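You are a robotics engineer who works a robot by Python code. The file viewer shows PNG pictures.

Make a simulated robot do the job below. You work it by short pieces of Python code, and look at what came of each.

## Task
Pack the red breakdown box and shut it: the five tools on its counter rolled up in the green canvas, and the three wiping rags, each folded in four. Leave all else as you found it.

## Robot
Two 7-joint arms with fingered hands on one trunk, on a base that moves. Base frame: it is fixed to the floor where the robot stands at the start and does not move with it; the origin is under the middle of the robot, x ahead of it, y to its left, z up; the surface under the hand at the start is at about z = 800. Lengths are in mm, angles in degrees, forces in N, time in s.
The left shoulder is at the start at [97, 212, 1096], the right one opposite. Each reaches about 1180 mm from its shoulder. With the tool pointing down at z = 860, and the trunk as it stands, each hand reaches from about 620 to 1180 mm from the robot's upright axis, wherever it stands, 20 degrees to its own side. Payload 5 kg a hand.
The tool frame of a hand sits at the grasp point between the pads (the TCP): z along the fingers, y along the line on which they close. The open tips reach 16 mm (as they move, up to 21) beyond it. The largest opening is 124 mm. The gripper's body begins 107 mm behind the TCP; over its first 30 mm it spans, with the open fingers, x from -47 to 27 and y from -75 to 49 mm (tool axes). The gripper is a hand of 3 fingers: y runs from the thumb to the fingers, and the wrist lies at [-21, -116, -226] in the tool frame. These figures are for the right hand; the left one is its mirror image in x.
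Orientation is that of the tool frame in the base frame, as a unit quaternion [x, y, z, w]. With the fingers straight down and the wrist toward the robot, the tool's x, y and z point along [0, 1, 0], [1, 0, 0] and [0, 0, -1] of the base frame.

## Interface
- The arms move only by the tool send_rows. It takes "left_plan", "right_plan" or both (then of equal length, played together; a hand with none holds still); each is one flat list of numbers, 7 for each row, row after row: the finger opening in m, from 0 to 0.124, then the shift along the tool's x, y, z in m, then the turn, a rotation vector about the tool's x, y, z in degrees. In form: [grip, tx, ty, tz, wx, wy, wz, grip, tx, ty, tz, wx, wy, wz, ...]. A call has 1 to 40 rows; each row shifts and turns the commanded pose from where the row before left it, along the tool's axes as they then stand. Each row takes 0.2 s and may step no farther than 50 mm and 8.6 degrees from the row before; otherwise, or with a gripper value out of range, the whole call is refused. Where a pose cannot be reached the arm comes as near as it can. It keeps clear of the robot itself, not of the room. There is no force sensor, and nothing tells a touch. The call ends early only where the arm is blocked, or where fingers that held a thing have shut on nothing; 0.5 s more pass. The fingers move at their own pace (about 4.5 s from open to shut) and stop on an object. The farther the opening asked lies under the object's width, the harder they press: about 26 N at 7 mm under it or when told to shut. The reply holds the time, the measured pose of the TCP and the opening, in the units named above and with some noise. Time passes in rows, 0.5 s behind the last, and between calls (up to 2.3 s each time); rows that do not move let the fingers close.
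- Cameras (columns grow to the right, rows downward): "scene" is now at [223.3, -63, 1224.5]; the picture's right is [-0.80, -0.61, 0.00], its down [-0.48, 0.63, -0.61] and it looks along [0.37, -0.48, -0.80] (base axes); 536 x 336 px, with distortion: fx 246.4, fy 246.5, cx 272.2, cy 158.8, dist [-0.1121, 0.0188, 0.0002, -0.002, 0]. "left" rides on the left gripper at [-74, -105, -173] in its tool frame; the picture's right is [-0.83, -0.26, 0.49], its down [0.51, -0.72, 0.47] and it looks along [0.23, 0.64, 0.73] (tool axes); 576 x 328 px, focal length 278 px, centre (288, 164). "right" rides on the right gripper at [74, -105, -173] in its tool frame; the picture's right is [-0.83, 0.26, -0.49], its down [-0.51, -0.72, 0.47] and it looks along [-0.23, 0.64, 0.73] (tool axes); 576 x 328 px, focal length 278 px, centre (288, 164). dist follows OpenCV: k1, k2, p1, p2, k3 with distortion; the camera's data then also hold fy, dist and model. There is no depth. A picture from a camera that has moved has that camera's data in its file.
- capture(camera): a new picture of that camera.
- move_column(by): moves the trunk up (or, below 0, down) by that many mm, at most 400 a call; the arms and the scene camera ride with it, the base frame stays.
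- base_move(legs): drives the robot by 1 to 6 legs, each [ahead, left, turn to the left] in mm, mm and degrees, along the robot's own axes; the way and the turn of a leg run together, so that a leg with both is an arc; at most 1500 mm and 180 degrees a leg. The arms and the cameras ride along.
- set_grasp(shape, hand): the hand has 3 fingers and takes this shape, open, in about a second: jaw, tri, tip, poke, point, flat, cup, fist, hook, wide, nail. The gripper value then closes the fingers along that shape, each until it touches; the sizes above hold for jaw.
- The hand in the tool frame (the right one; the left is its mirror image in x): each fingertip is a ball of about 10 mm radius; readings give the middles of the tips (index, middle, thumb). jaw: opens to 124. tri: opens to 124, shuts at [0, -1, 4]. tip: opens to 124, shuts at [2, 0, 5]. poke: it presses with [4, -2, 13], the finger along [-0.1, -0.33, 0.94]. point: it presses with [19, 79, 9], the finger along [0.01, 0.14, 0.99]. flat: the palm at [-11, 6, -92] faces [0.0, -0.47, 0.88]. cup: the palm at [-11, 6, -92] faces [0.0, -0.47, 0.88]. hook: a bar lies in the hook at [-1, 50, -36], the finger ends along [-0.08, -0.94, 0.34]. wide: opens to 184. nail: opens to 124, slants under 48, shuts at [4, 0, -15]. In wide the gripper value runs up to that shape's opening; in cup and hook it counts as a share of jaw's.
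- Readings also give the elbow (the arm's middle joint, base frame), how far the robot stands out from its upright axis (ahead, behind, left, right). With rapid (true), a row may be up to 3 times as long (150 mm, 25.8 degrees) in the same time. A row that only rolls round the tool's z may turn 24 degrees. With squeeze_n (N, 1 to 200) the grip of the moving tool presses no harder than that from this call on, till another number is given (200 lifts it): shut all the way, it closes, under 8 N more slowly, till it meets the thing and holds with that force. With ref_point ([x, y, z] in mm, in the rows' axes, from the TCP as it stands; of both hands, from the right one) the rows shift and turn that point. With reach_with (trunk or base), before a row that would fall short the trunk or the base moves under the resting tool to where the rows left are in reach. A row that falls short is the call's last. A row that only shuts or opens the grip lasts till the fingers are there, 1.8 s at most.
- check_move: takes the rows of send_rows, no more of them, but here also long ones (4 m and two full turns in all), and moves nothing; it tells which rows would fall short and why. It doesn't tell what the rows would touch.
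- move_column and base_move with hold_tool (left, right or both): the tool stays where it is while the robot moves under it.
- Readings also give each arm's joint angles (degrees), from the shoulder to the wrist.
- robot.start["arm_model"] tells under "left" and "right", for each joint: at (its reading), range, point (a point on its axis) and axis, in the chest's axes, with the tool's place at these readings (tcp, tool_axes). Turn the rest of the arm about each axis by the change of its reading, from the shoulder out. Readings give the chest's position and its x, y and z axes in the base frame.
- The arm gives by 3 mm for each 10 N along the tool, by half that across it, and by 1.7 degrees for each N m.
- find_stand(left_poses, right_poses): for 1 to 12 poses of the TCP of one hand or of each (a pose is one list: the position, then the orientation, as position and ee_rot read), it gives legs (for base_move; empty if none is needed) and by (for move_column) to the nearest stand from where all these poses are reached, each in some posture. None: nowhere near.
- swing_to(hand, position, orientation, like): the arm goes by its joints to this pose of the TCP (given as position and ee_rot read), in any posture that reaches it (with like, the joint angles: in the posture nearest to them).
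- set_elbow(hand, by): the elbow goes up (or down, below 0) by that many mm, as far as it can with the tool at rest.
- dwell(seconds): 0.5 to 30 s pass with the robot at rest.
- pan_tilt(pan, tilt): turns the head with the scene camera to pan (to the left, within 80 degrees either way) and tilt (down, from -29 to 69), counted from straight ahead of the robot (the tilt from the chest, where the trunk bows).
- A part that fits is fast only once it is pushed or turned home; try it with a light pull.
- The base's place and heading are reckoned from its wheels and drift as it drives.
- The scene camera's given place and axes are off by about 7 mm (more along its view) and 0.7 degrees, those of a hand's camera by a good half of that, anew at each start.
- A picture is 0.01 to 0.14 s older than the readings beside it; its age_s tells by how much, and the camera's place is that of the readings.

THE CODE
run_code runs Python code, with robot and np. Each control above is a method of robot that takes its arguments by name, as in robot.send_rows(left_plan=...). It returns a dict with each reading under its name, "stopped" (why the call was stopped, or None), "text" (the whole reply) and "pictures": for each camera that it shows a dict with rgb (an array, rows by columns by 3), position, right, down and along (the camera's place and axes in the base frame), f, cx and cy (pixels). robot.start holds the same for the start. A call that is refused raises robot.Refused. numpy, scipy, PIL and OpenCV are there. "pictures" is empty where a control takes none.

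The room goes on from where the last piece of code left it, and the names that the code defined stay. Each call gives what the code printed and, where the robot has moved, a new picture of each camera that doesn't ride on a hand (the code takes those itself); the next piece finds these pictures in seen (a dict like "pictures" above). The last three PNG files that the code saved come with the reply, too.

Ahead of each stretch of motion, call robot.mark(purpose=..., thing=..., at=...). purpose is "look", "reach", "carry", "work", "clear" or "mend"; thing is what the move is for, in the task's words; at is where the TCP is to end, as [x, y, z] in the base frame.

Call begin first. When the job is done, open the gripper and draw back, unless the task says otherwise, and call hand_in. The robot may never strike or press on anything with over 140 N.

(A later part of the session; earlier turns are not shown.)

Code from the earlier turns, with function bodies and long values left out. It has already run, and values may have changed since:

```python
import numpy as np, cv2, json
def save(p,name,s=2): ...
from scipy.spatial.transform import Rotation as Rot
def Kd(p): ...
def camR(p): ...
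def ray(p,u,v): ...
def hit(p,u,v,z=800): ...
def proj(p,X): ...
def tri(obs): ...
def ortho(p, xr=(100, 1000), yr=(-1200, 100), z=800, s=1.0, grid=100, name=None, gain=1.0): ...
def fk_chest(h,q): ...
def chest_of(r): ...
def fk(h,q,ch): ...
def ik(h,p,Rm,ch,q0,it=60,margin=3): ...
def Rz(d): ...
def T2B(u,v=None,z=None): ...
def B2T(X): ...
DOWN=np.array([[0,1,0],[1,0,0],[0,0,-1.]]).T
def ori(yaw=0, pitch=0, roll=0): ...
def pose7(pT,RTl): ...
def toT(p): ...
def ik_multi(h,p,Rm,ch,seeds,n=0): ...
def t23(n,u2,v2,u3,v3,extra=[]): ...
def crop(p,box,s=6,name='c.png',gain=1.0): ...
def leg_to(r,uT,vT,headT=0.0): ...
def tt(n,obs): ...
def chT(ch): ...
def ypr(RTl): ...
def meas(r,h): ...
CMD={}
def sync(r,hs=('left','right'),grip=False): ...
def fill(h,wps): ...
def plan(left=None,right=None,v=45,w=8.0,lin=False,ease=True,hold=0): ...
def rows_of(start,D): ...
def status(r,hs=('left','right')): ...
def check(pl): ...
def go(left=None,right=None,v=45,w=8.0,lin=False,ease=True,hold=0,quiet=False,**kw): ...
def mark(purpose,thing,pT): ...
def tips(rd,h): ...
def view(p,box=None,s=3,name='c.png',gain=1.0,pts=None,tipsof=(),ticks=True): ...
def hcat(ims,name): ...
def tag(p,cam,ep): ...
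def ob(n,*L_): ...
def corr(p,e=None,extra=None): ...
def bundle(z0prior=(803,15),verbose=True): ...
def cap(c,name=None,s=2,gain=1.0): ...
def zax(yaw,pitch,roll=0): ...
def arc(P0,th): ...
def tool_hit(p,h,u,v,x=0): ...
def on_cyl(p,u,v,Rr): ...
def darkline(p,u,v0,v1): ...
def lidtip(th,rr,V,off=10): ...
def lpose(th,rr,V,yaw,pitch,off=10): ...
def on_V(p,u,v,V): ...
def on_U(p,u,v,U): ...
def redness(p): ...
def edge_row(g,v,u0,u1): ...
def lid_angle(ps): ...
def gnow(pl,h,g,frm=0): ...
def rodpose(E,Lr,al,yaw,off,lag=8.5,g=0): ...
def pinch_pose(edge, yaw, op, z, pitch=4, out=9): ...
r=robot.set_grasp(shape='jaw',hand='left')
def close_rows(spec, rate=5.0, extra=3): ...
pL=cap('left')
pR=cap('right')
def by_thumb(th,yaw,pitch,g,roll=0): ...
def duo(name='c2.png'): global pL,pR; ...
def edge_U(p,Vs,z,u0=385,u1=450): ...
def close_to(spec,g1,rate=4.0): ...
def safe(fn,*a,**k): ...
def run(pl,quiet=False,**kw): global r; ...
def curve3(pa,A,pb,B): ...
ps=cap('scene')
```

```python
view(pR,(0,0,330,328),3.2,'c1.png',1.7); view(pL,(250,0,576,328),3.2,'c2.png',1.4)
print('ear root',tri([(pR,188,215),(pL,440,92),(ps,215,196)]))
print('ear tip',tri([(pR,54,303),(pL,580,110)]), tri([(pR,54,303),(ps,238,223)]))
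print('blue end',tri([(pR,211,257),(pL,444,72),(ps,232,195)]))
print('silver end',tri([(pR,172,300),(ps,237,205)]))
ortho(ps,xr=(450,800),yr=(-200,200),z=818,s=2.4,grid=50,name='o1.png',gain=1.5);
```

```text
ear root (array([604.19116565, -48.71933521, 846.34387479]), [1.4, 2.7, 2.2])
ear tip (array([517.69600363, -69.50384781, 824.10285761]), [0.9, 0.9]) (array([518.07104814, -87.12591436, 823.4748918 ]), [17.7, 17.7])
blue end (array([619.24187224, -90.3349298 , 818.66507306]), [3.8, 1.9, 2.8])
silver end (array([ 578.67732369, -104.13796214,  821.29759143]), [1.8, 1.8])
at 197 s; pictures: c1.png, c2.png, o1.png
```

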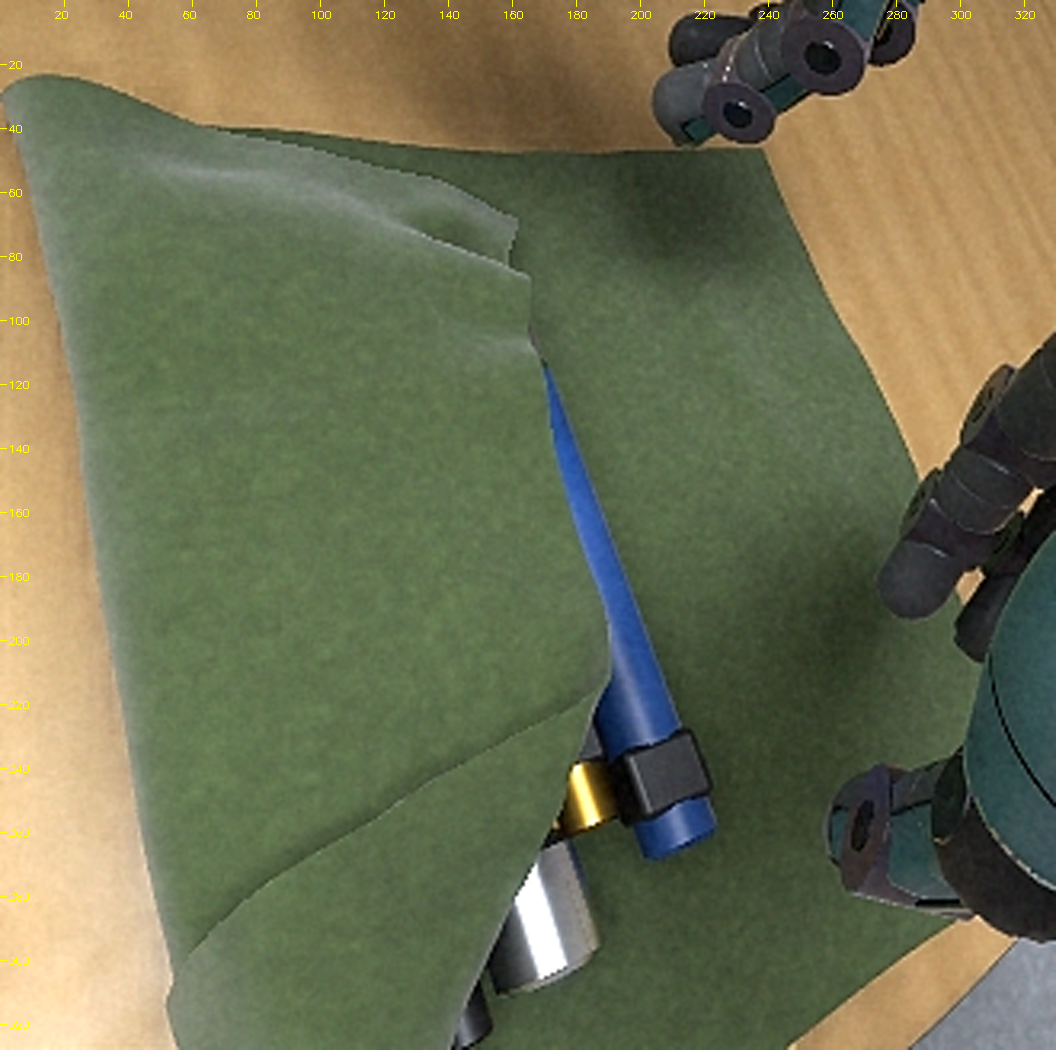

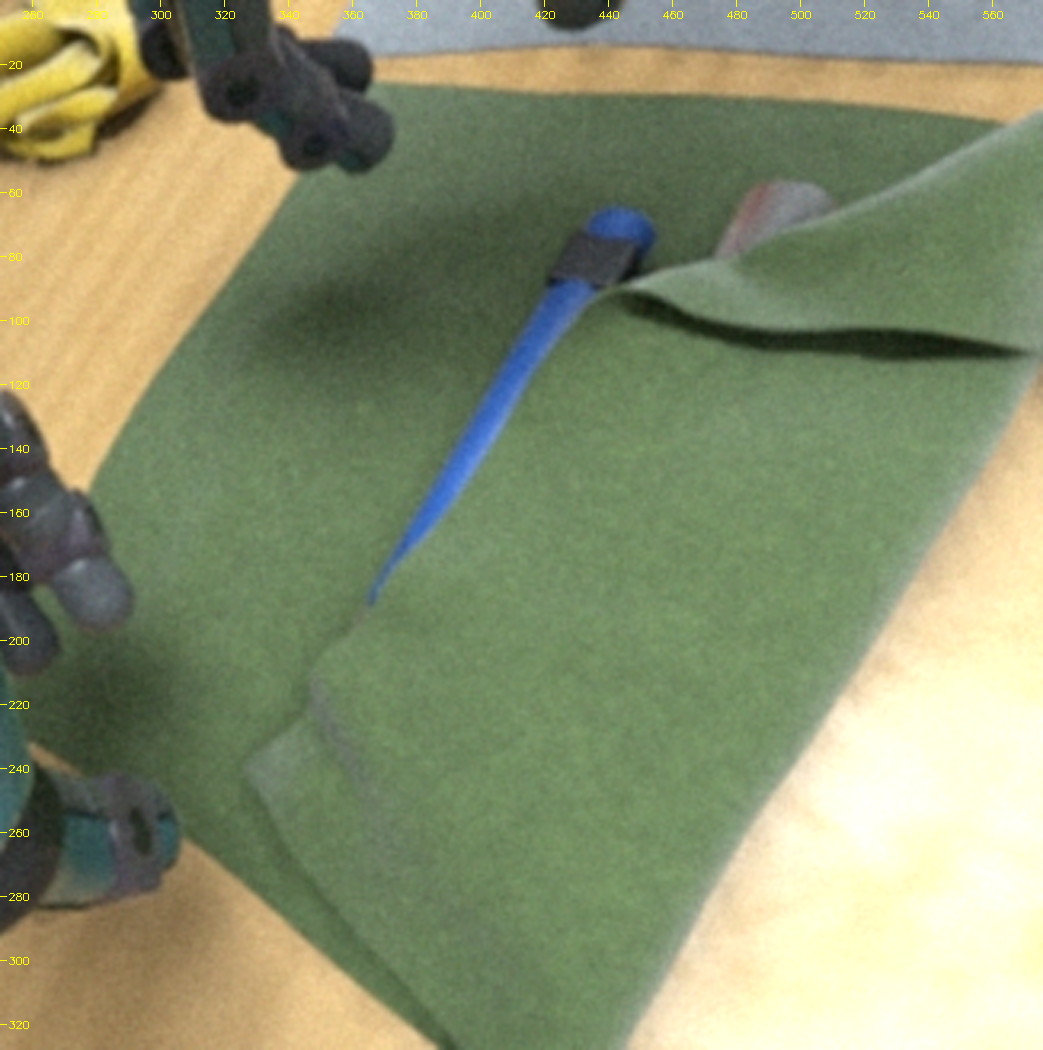

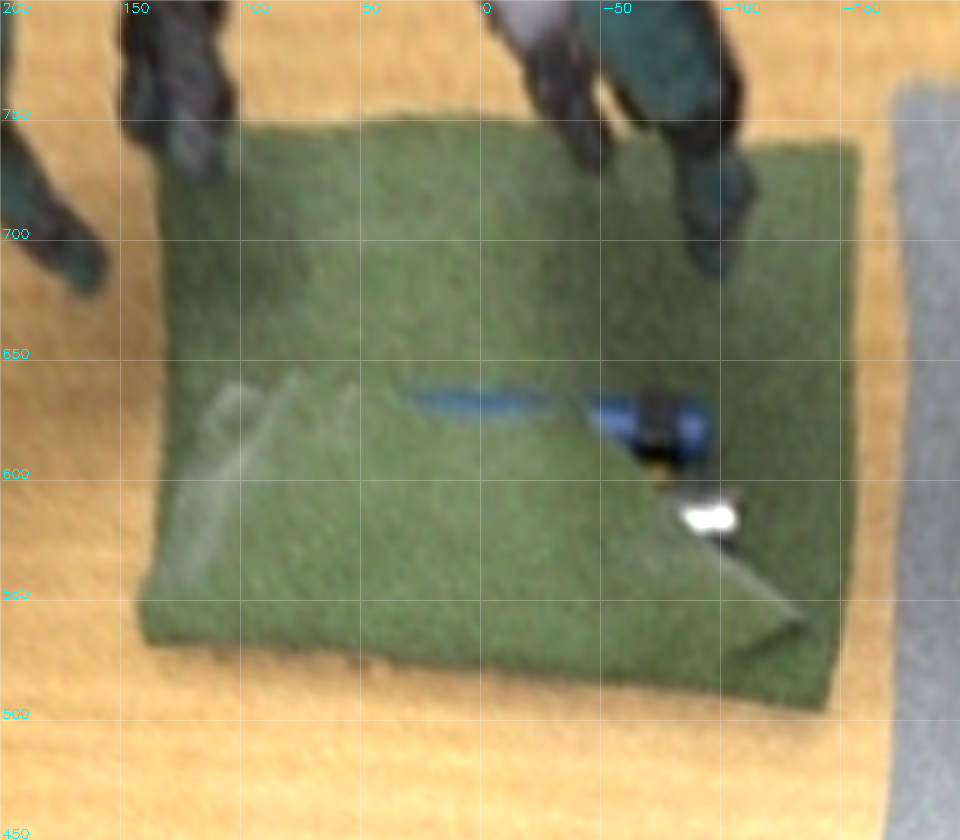

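```python
cl=tri([(pL,327,238),(pR,161,68)]); print('left corner',cl)
R0=[by_thumb([552,-38,862],18,28,50),by_thumb([550,-42,829],15,30,50)]
L0=[by_thumb([612,112,850],-30,18,50),by_thumb([612,112,814.5],-30,20,50)]
mark('reach','folded corner of the green canvas',R0[-1])
pl=plan(left=L0,right=R0,v=[25,10]); check(pl); run(pl); print(tips(r,'left').round(0),tips(r,'right').round(0))
duo('c1.png')
mark('work','folded corner of the green canvas',[630,-150,850])
R1=[by_thumb([552,-92,829],15,30,50),by_thumb([575,-122,834],15,30,50),by_thumb([612,-150,832],15,28,50),by_thumb([625,-160,862],12,20,50)]
L1=[by_thumb([613,126,814.5],-30,20,50),by_thumb([614,138,814.5],-30,20,50),by_thumb([614,146,816],-30,20,50),by_thumb([606,146,855],-25,15,50)]
safe(go,left=L1,right=R1,v=[11,11,11,14])
duo('c2.png'); ps=cap('scene'); view(ps,(100,130,300,290),6,'c3.png',1.4);
```

```text
left corner (array([645.13457698, 104.87594079, 811.79082209]), [3.0, 3.0])
check(10 rows): every row is in reach
left fingertips at the last pose, as now bent (base frame): [[642.0, -170.0, 836.0], [660.0, -154.0, 836.0], [614.0, -120.0, 817.0]]
right fingertips at the last pose, as now bent (base frame): [[554.0, -236.0, 861.0], [551.0, -261.0, 861.0], [500.0, -239.0, 831.0]]
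left at [637.4, 97.4, 832.3, -30.0, 19.9, 0.1, 48.8] err [-1.6, 0.9, 2.4, -0.0, -0.1, 0.1] q [74, 65, -74, 115, 30, -26, 42] elb [174.0, 503.0, 1115.0]
right at [576.4, -34.9, 850.1, 15.0, 30.0, -0.2, 49.2] err [-0.6, -0.1, 0.6, 0.0, 0.0, -0.2] q [80, 32, -93, 123, -14, -81, 87] elb [389.0, -552.0, 1016.0]
[[662.  73. 840.]
 [674.  94. 840.]
 [610. 113. 818.]] [[605. -18. 863.]
 [612. -41. 863.]
 [549. -44. 830.]]
left at [634.3, 132.6, 868.6, -25.2, 15.0, 0.2, 49.2] err [-1.0, 0.2, 1.0, -0.2, 0.0, 0.2] q [81, 68, -76, 117, 38, -34, 41] elb [168.0, 515.0, 1150.0]
right at [655.2, -153.8, 878.3, 12.2, 20.5, -0.2, 50.2] err [-0.2, -0.3, 0.9, 0.2, 0.5, -0.2] q [89, 45, -90, 122, 8, -70, 83] elb [375.0, -641.0, 1104.0]
at 203 s; pictures: scene, c1.png, c2.png, c3.png
```

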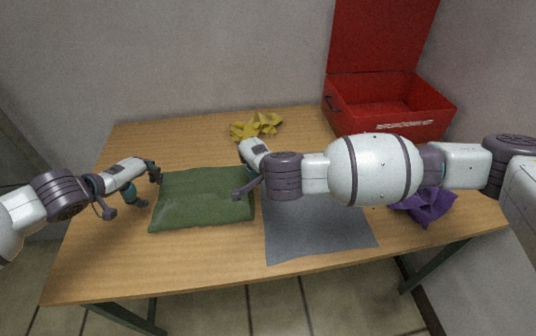

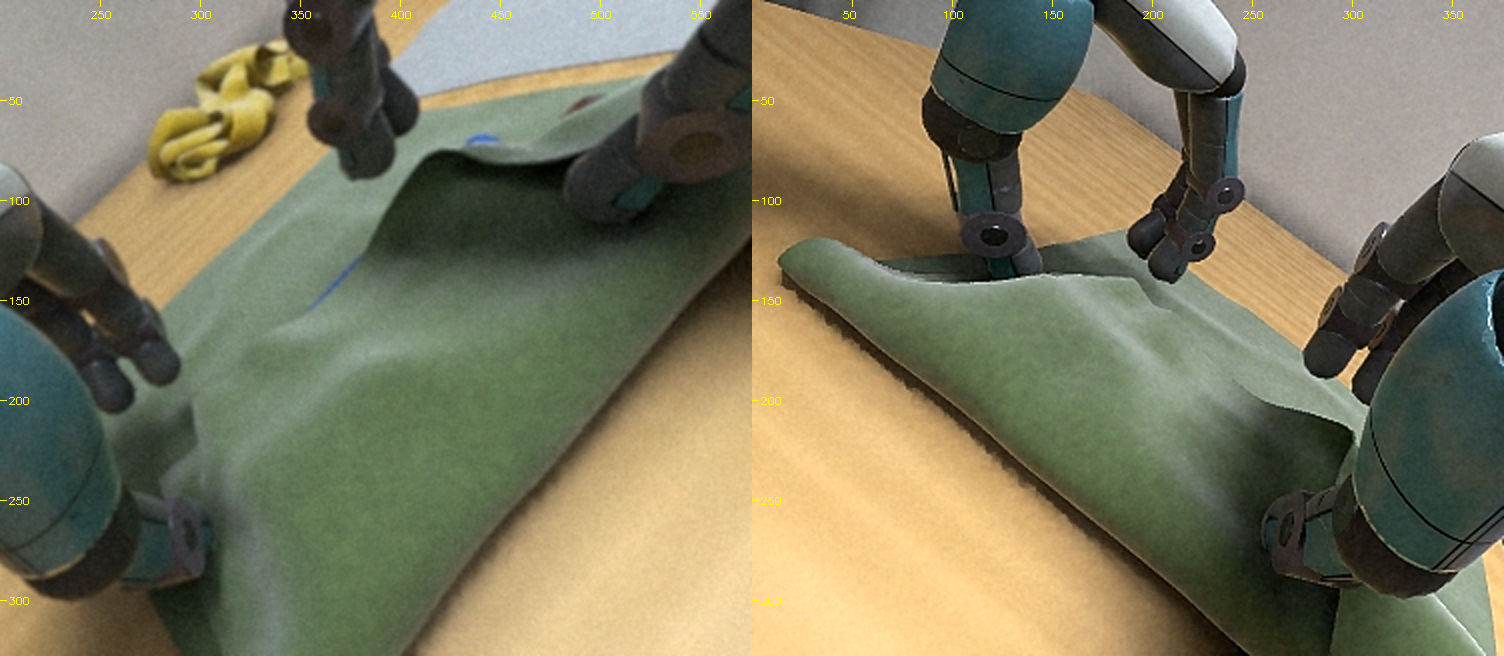

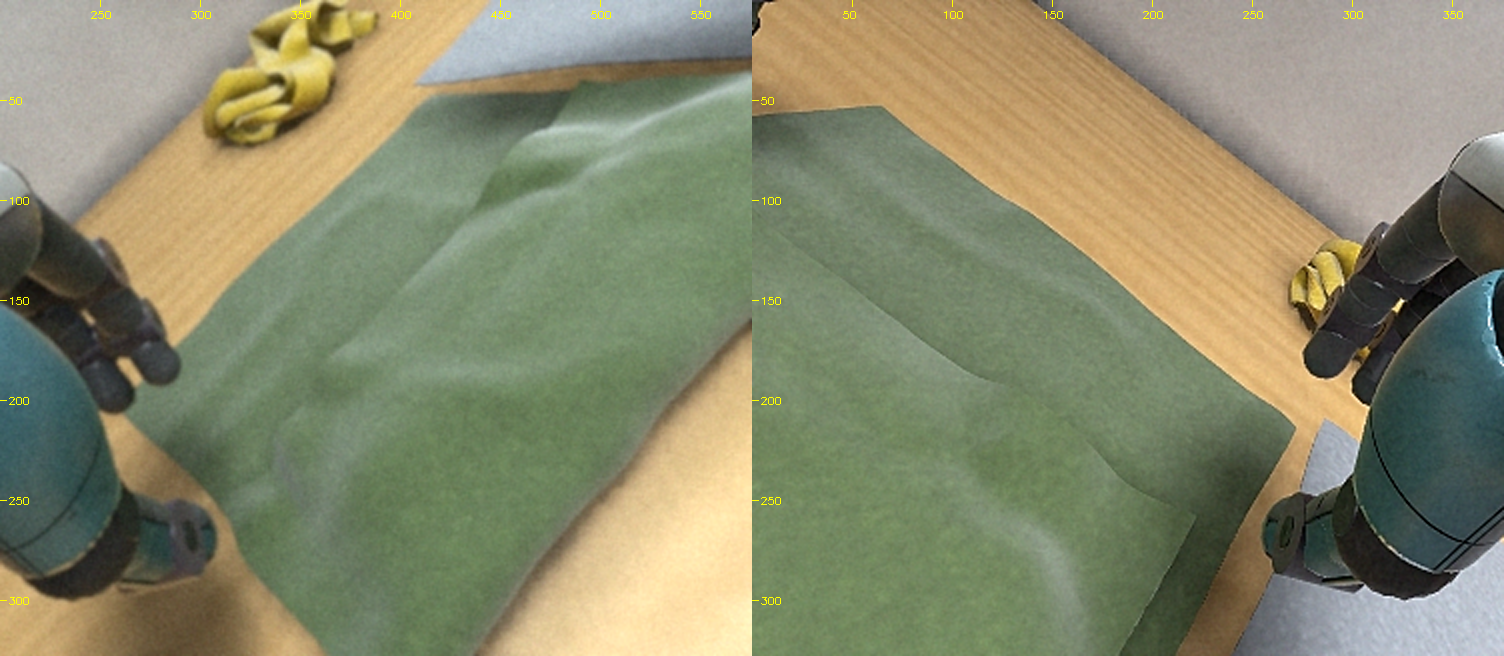

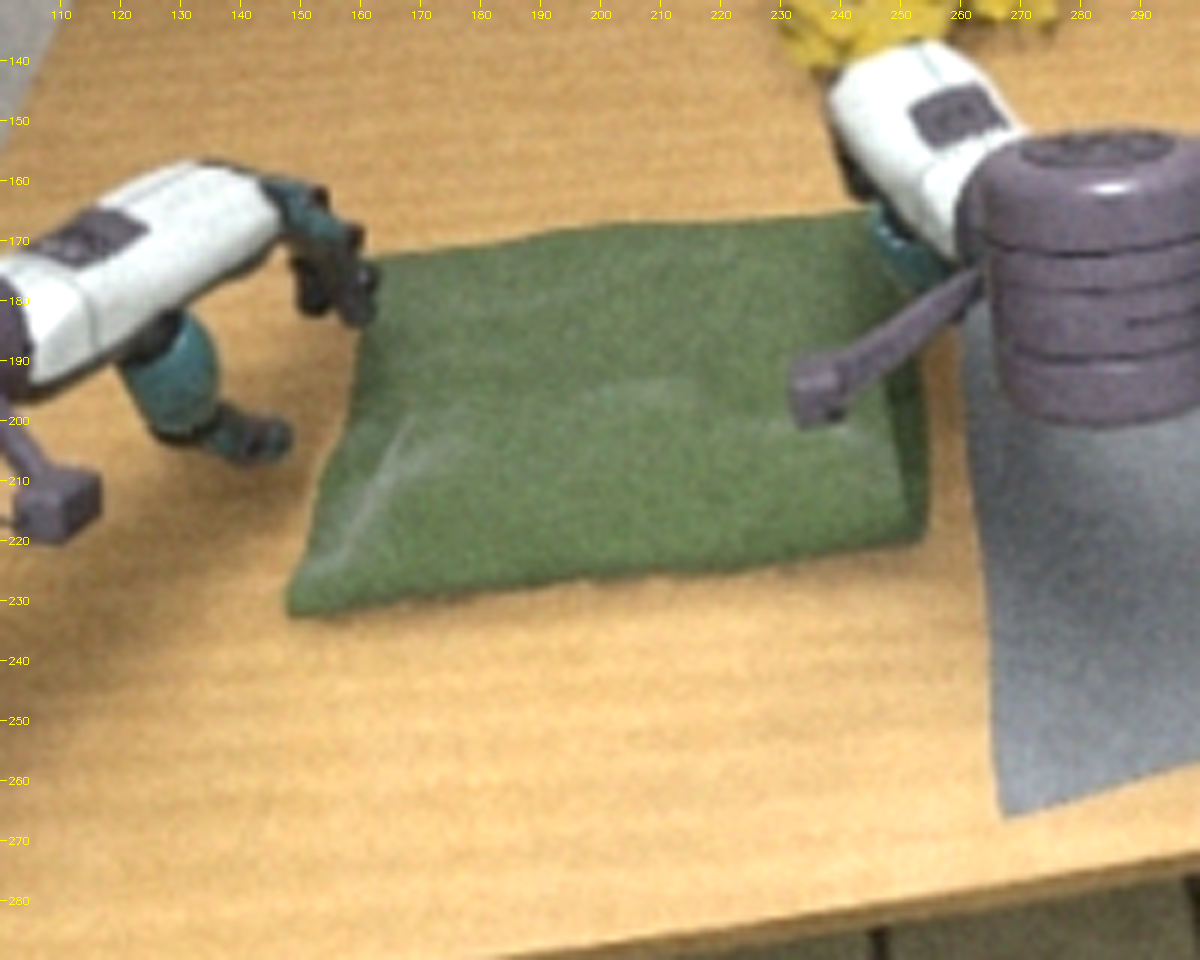

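```python
print('flap edge',[hit(pR,u,v,812).round(0).tolist() for u,v in ((10,115),(60,152),(120,192),(170,225),(221,257))])
print('fold',[hit(ps,u,v,810).round(0).tolist() for u,v in ((150,232),(180,228.5),(220,225),(252,220))],[hit(pL,u,v,815).round(0).tolist() for u,v in ((440,325),(510,230),(572,162))])
def bori(h,pitch,yaw=12,roll=7):
    s=1 if h=='right' else -1
    return ypr(Rot.from_euler('y',-pitch,degrees=True).as_matrix()@Rz(s*yaw)@Rot.from_euler('x',s*roll,degrees=True).as_matrix()@DOWN)
def bpose(h,U,z,pitch,g,V=52,**k):
    s=1 if h=='right' else -1
    return [U+(0 if h=='right' else 4),-s*V,z+(0 if h=='right' else 4),*bori(h,pitch,**k),g]
mark('reach','tools in the green canvas',[585,-52,817])
pl=plan(left=[bpose('left',600,872,3,116,75),bpose('left',586,852,2.5,116)],right=[bpose('right',600,876,3,116,80),bpose('right',585,852,2.5,116)],v=[9,7]); gnow(pl,'left',116);gnow(pl,'right',116); check(pl); run(pl)
print(tips(r,'left').round(0),tips(r,'right').round(0))
duo('c1.png')
```

```text
flap edge [[638.0, 58.0, 812.0], [637.0, 12.0, 812.0], [640.0, -40.0, 812.0], [643.0, -86.0, 812.0], [647.0, -134.0, 812.0]]
fold [[534.0, 139.0, 810.0], [533.0, 56.0, 810.0], [528.0, -54.0, 810.0], [531.0, -143.0, 810.0]] [[533.0, 108.0, 815.0], [536.0, 37.0, 815.0], [533.0, -23.0, 815.0]]
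check(17 rows): every row is in reach
left fingertips at the last pose, as now bent (base frame): [[592.0, -192.0, 854.0], [606.0, -171.0, 851.0], [538.0, -146.0, 851.0]]
right fingertips at the last pose, as now bent (base frame): [[561.0, -257.0, 850.0], [558.0, -282.0, 848.0], [490.0, -255.0, 848.0]]
left at [590.0, 52.6, 857.1, -12.4, 2.4, -6.2, 117.5] err [-0.0, 0.6, 1.1, -0.1, -0.1, 0.3] q [81, 60, -76, 123, 39, -57, 58] elb [221.0, 482.0, 1118.0]
right at [585.6, -52.3, 852.8, 12.3, 2.7, 6.3, 115.8] err [0.6, -0.3, 0.8, -0.0, 0.2, -0.2] q [90, 34, -88, 119, 28, -76, 83] elb [423.0, -563.0, 1088.0]
[[654.  30. 856.]
 [660.  53. 853.]
 [523.  67. 852.]] [[650. -29. 852.]
 [655. -52. 850.]
 [518. -67. 846.]]
at 207 s; pictures: scene, c1.png
```

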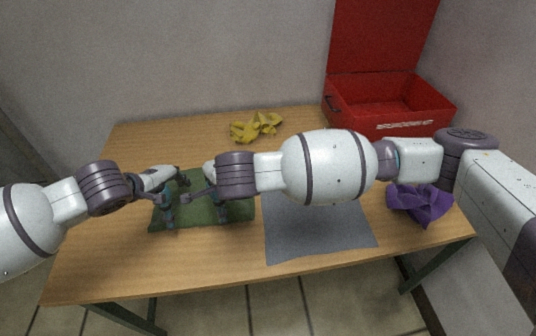

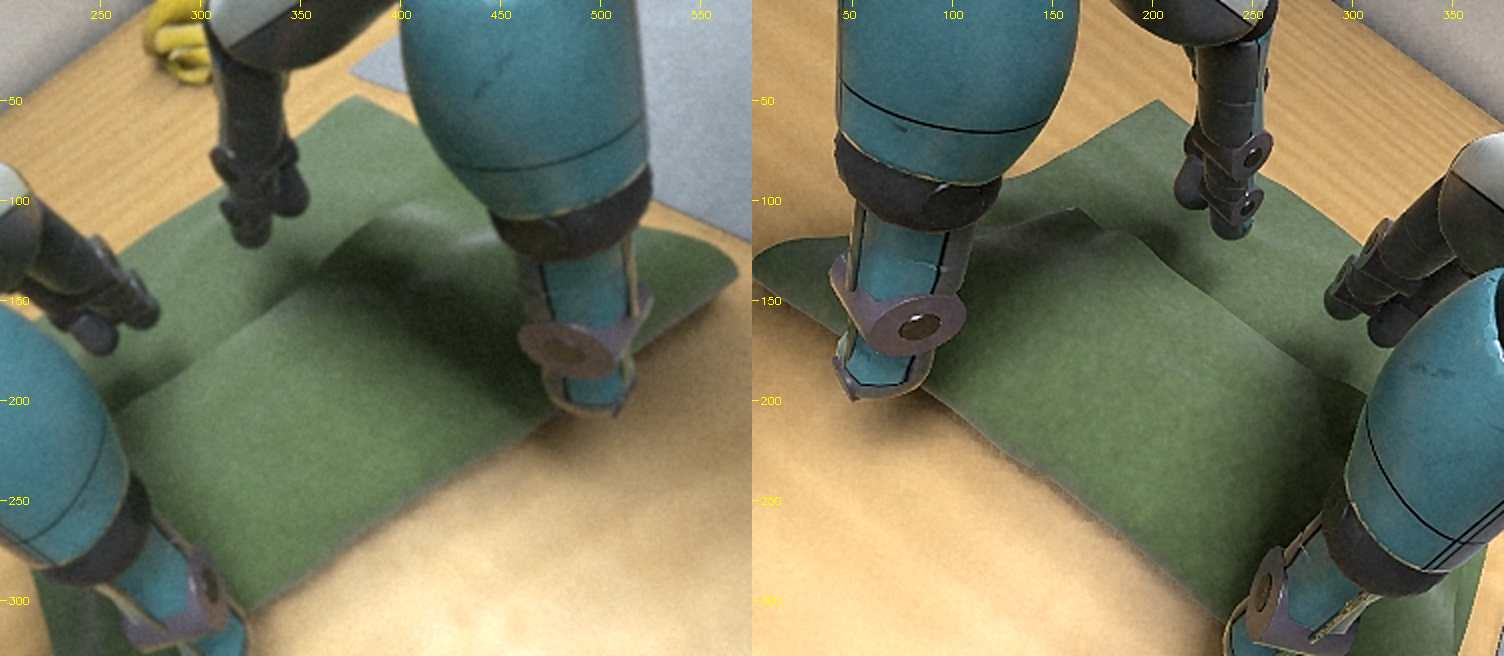

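```python
def bthumb(h,U,z,pitch,g,**k):
    # pose by the thumb centre's U and z
    o=bori(h,pitch,**k); t=ori(*o)@np.array([0,-(g/2+9.5),3.5])
    return bpose(h,U-t[0],z-t[2],pitch,g,**k)
def both(fn,seq): return {h:[fn(h,*s) for s in seq] for h in ('left','right')}
def tp(): print(tips(r,'left').round(0).tolist(),tips(r,'right').round(0).tolist(),r['left_grip_width'],r['right_grip_width'])
safe(go,**both(bthumb,[(519,810,2.5,116)]),v=12); tp()
mark('work','tools in the green canvas',[572,-52,817])
W=both(bthumb,[(519,810.5,2.5+0.1*i,116-5*i) for i in range(1,7)])
safe(run,{h:np.array(W[h]) for h in W},squeeze_n=20); tp()
duo('c1.png')
```

```text
left at [588.1, 52.0, 821.2, -12.4, 2.4, -6.2, 117.5] err [-0.8, -0.0, 0.8, -0.1, -0.1, 0.3] q [78, 59, -76, 121, 35, -54, 59] elb [217.0, 478.0, 1102.0]
right at [585.0, -51.7, 816.6, 12.2, 2.6, 6.2, 115.8] err [0.1, 0.3, 0.2, -0.1, 0.1, -0.3] q [88, 33, -90, 117, 25, -73, 84] elb [416.0, -560.0, 1071.0]
[[652.0, 29.0, 820.0], [658.0, 52.0, 817.0], [521.0, 67.0, 816.0]] [[649.0, -29.0, 815.0], [654.0, -52.0, 813.0], [518.0, -66.0, 810.0]] 117.5 115.8
left at [573.4, 52.5, 821.4, -12.4, 3.0, -6.1, 95.4] err [-0.8, 0.5, 0.6, -0.1, -0.1, 0.2] q [77, 60, -76, 123, 33, -54, 60] elb [208.0, 482.0, 1102.0]
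right at [570.0, -52.0, 818.1, 12.3, 3.3, 6.1, 96.4] err [-0.2, 0.0, 1.3, -0.1, 0.2, -0.2] q [88, 34, -91, 119, 23, -75, 85] elb [415.0, -563.0, 1070.0]
[[631.0, 31.0, 819.0], [632.0, 56.0, 818.0], [526.0, 63.0, 815.0]] [[627.0, -32.0, 816.0], [628.0, -55.0, 814.0], [520.0, -60.0, 811.0]] 95.4 96.4
at 211 s; pictures: scene, c1.png
```

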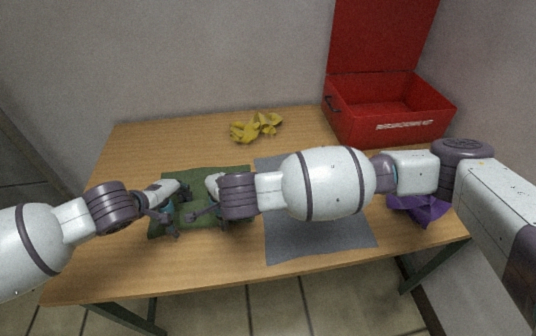

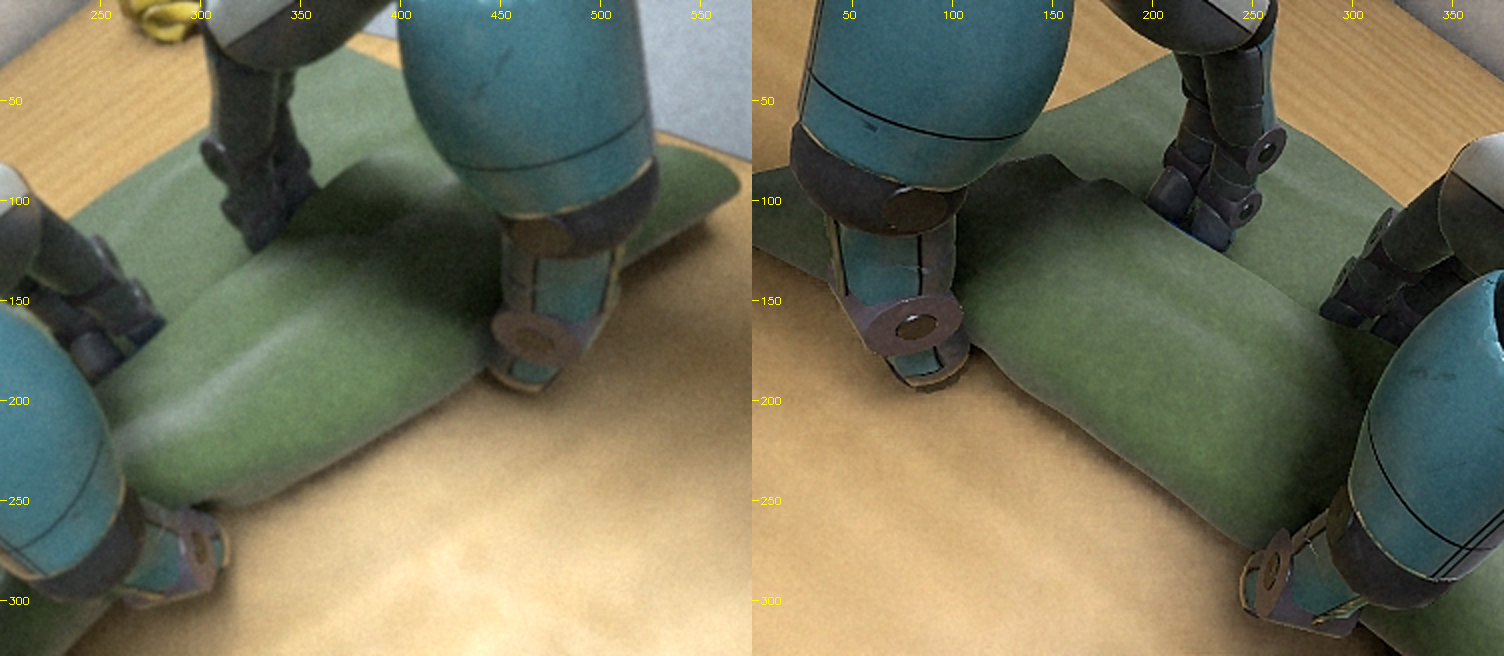

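```python
def bfing(h,U,z,pitch,g,**k):
    # pose by the middle of the two finger tips' U and z
    o=bori(h,pitch,**k); t=ori(*o)@np.array([-4 if h=='right' else 4,(g/2+9.5),4.8])
    return bpose(h,U-t[0],z-t[2],pitch,g,**k)
ps0=cap('scene')
safe(go,**both(bfing,[(628,814.5,1,108),(612,814.5,1,108),(598,814.5,1,108)]),v=5); tp()
duo('c1.png'); ps=cap('scene')
print([ (hit(p_,*uv,803).round(0).tolist()) for p_,uv in ((pR,(200,30)),)])
hcat([view(ps0,(140,150,270,260),6,None,1.4),view(ps,(140,150,270,260),6,None,1.4)],'c2.png')
```

```text
left at [539.2, 52.3, 823.0, -12.0, 1.2, -6.5, 108.6] err [0.1, 0.3, 0.3, 0.1, 0.2, 0.3] q [76, 62, -77, 127, 33, -56, 63] elb [195.0, 491.0, 1109.0]
right at [535.6, -52.6, 819.5, 11.9, 1.1, 6.4, 109.2] err [0.5, -0.6, 0.8, -0.2, 0.1, -0.4] q [87, 34, -91, 122, 24, -78, 87] elb [411.0, -564.0, 1066.0]
[[599.0, 31.0, 820.0], [605.0, 53.0, 817.0], [476.0, 66.0, 818.0]] [[596.0, -31.0, 817.0], [600.0, -55.0, 814.0], [473.0, -66.0, 815.0]] 108.6 109.2
[[679.0, 136.0, 803.0]]
at 214 s; pictures: scene, c1.png, c2.png
```

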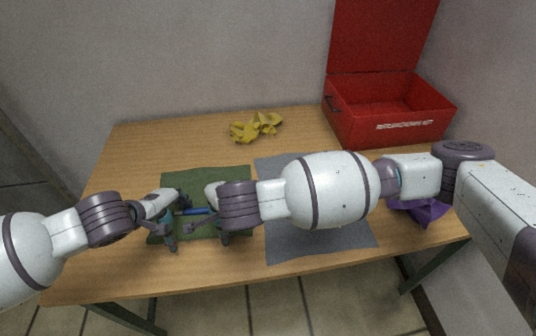

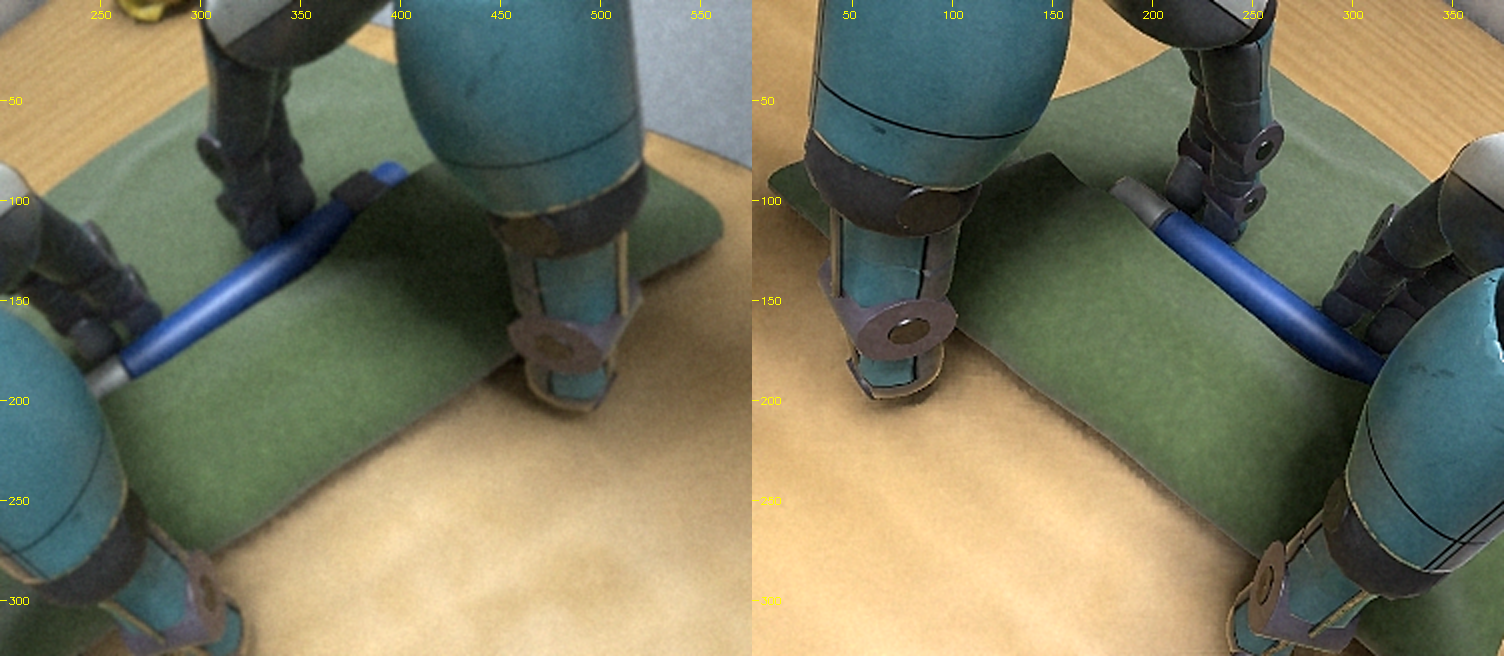

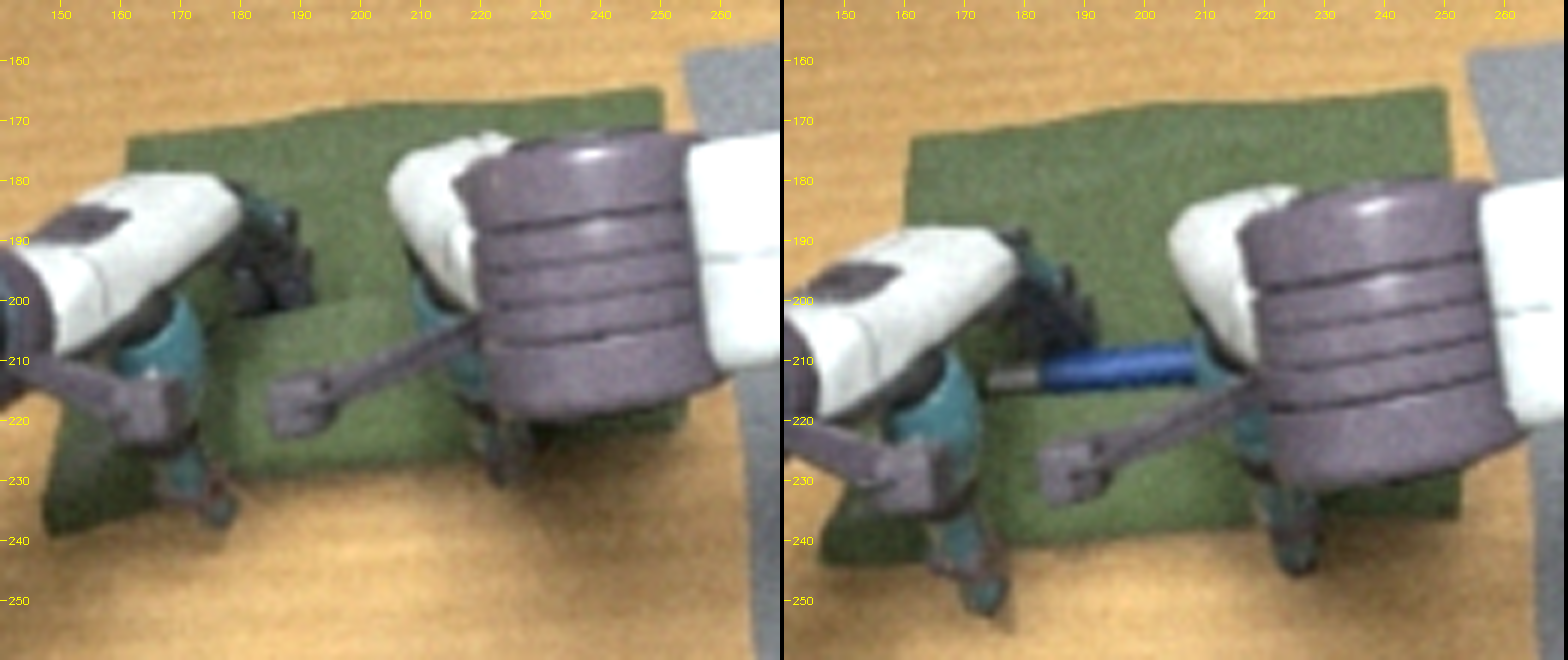

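```python
seq=[(598,814.5,2,103),(598,814.5,2.5,98),(598,814.5,2.5,93),(598,814.5,1,88),(598,814.5,-2,85),(598,814.5,-5,82),(598,814.5,-8,78),(598,814.5,-10.5,73),(598,814.5,-12,68)]
W=both(bfing,seq); safe(run,{h:np.array(W[h]) for h in W},squeeze_n=15); tp()
duo('c1.png')
```

```text
left at [560.1, 52.8, 833.2, -10.2, -11.6, -9.2, 68.3] err [-0.7, 0.8, 0.6, 0.1, 0.3, 0.1] q [84, 58, -78, 119, 55, -62, 53] elb [238.0, 475.0, 1122.0]
right at [556.3, -52.0, 829.7, 10.3, -11.7, 8.9, 86.1] err [-0.5, 0.0, 1.1, 0.0, 0.2, -0.4] q [90, 33, -87, 115, 44, -75, 80] elb [425.0, -559.0, 1088.0]
[[603.0, 34.0, 820.0], [605.0, 59.0, 817.0], [519.0, 61.0, 837.0]] [[613.0, -29.0, 814.0], [606.0, -55.0, 812.0], [508.0, -61.0, 836.0]] 68.3 86.1
at 217 s; pictures: scene, c1.png
```

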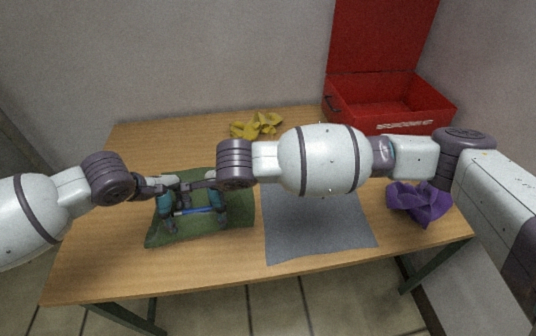

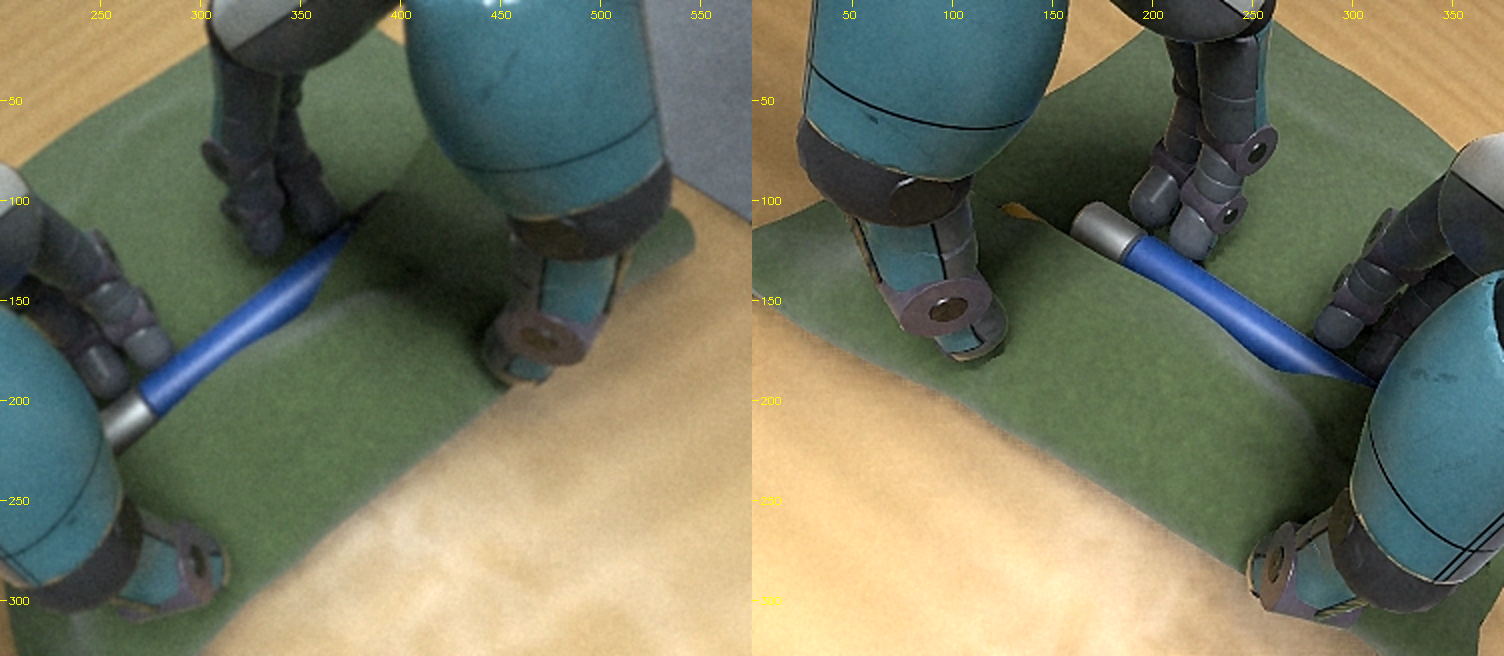

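```python
mark('mend','tools in the green canvas',[550,-52,819])
Wl=[bfing('left',*s) for s in [(602,815,-12,74),(604,815,-12,82),(605,815,-12,90),(606,815,-10,97),(606,815,-7,103),(606,815,-3,106),(606,814.5,0,106),(606,814.5,2,106)]]
Wr=[bfing('right',*s) for s in [(603,814.5,-11,80),(605,814.5,-9,84),(606,814.5,-6,88),(606,814.5,-3,92),(606,814.5,-1,98),(606,814.5,1,103),(606,814.5,2,106),(606,814.5,2,106)]]
safe(run,{'left':np.array(Wl),'right':np.array(Wr)},squeeze_n=12); tp()
W=both(bfing,[(606,814.5,2,g) for g in (101,96,92,90,90)]); safe(run,{h:np.array(W[h]) for h in W},squeeze_n=12); tp()
duo('c1.png')
```

```text
left at [547.4, 52.5, 822.4, -12.2, 1.9, -6.6, 105.6] err [-0.6, 0.5, 0.8, -0.0, -0.1, -0.0] q [77, 62, -77, 126, 33, -55, 62] elb [197.0, 490.0, 1109.0]
right at [544.3, -52.3, 818.1, 12.1, 2.1, 6.4, 104.9] err [0.2, -0.3, 0.5, -0.2, 0.1, -0.2] q [87, 34, -91, 122, 23, -77, 87] elb [412.0, -564.0, 1066.0]
[[606.0, 31.0, 820.0], [612.0, 54.0, 817.0], [485.0, 65.0, 817.0]] [[604.0, -30.0, 816.0], [610.0, -54.0, 814.0], [481.0, -65.0, 813.0]] 105.6 104.9
left at [554.6, 52.1, 823.2, -12.2, 1.9, -6.6, 90.8] err [-1.2, 0.1, 1.3, -0.0, -0.1, -0.0] q [77, 61, -77, 125, 34, -55, 62] elb [201.0, 488.0, 1108.0]
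right at [551.6, -52.4, 819.2, 11.9, 2.2, 6.3, 91.1] err [-0.2, -0.4, 1.3, -0.3, 0.2, -0.3] q [87, 34, -91, 121, 24, -77, 86] elb [413.0, -563.0, 1067.0]
[[608.0, 32.0, 821.0], [611.0, 56.0, 818.0], [501.0, 63.0, 818.0]] [[604.0, -32.0, 818.0], [607.0, -54.0, 815.0], [498.0, -62.0, 814.0]] 90.8 91.1
at 222 s; pictures: scene, c1.png
```

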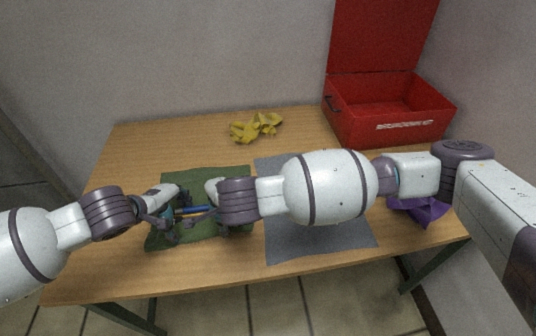

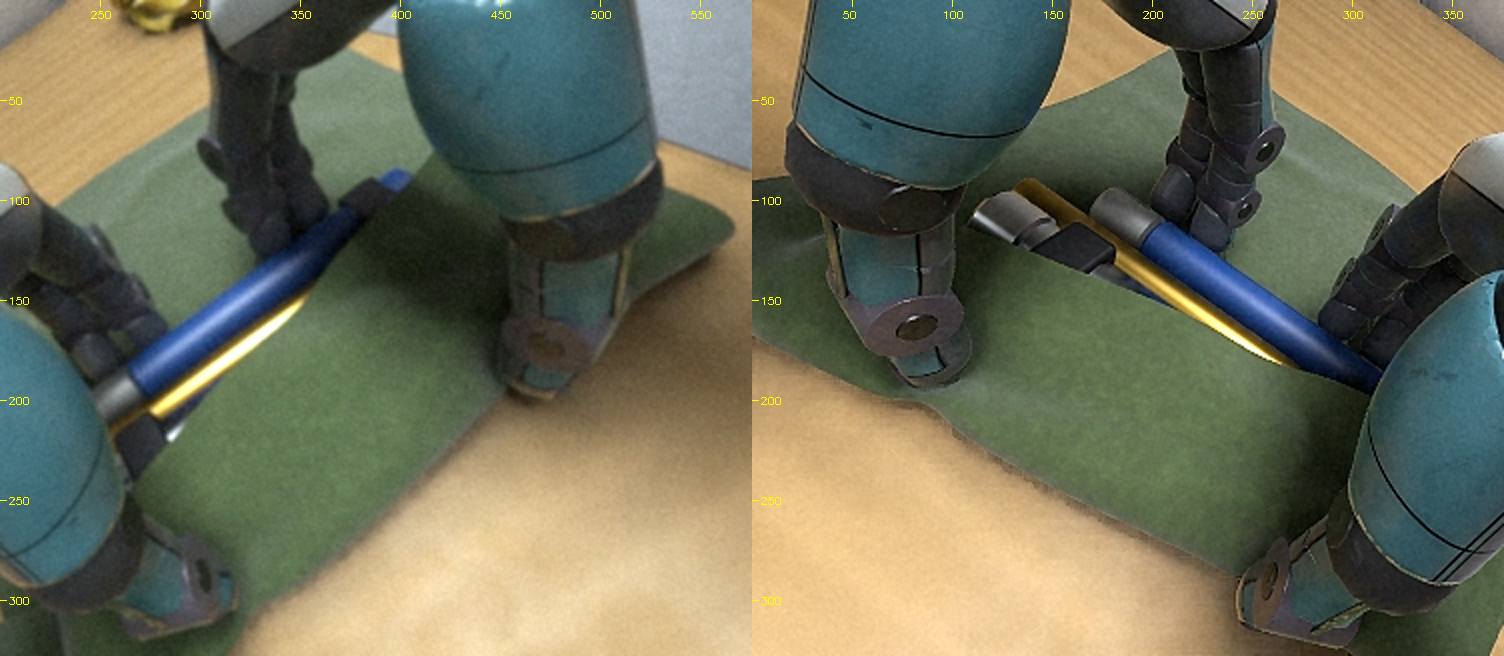

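```python
import inspect
ps=cap('scene')
duo('d.png')
view(ps,(0,0,536,336),3,'s.png')
print(CMD)
```

```text
{'left': array([555.83675219,  52.        , 821.86347775, -12.23285329,   1.96925554,  -6.58016061,  90.        ]), 'right': array([551.83675219, -52.        , 817.86347775,  12.23285329,   1.96925554,   6.58016061,  90.        ])}
at 222 s; pictures: d.png, s.png
```

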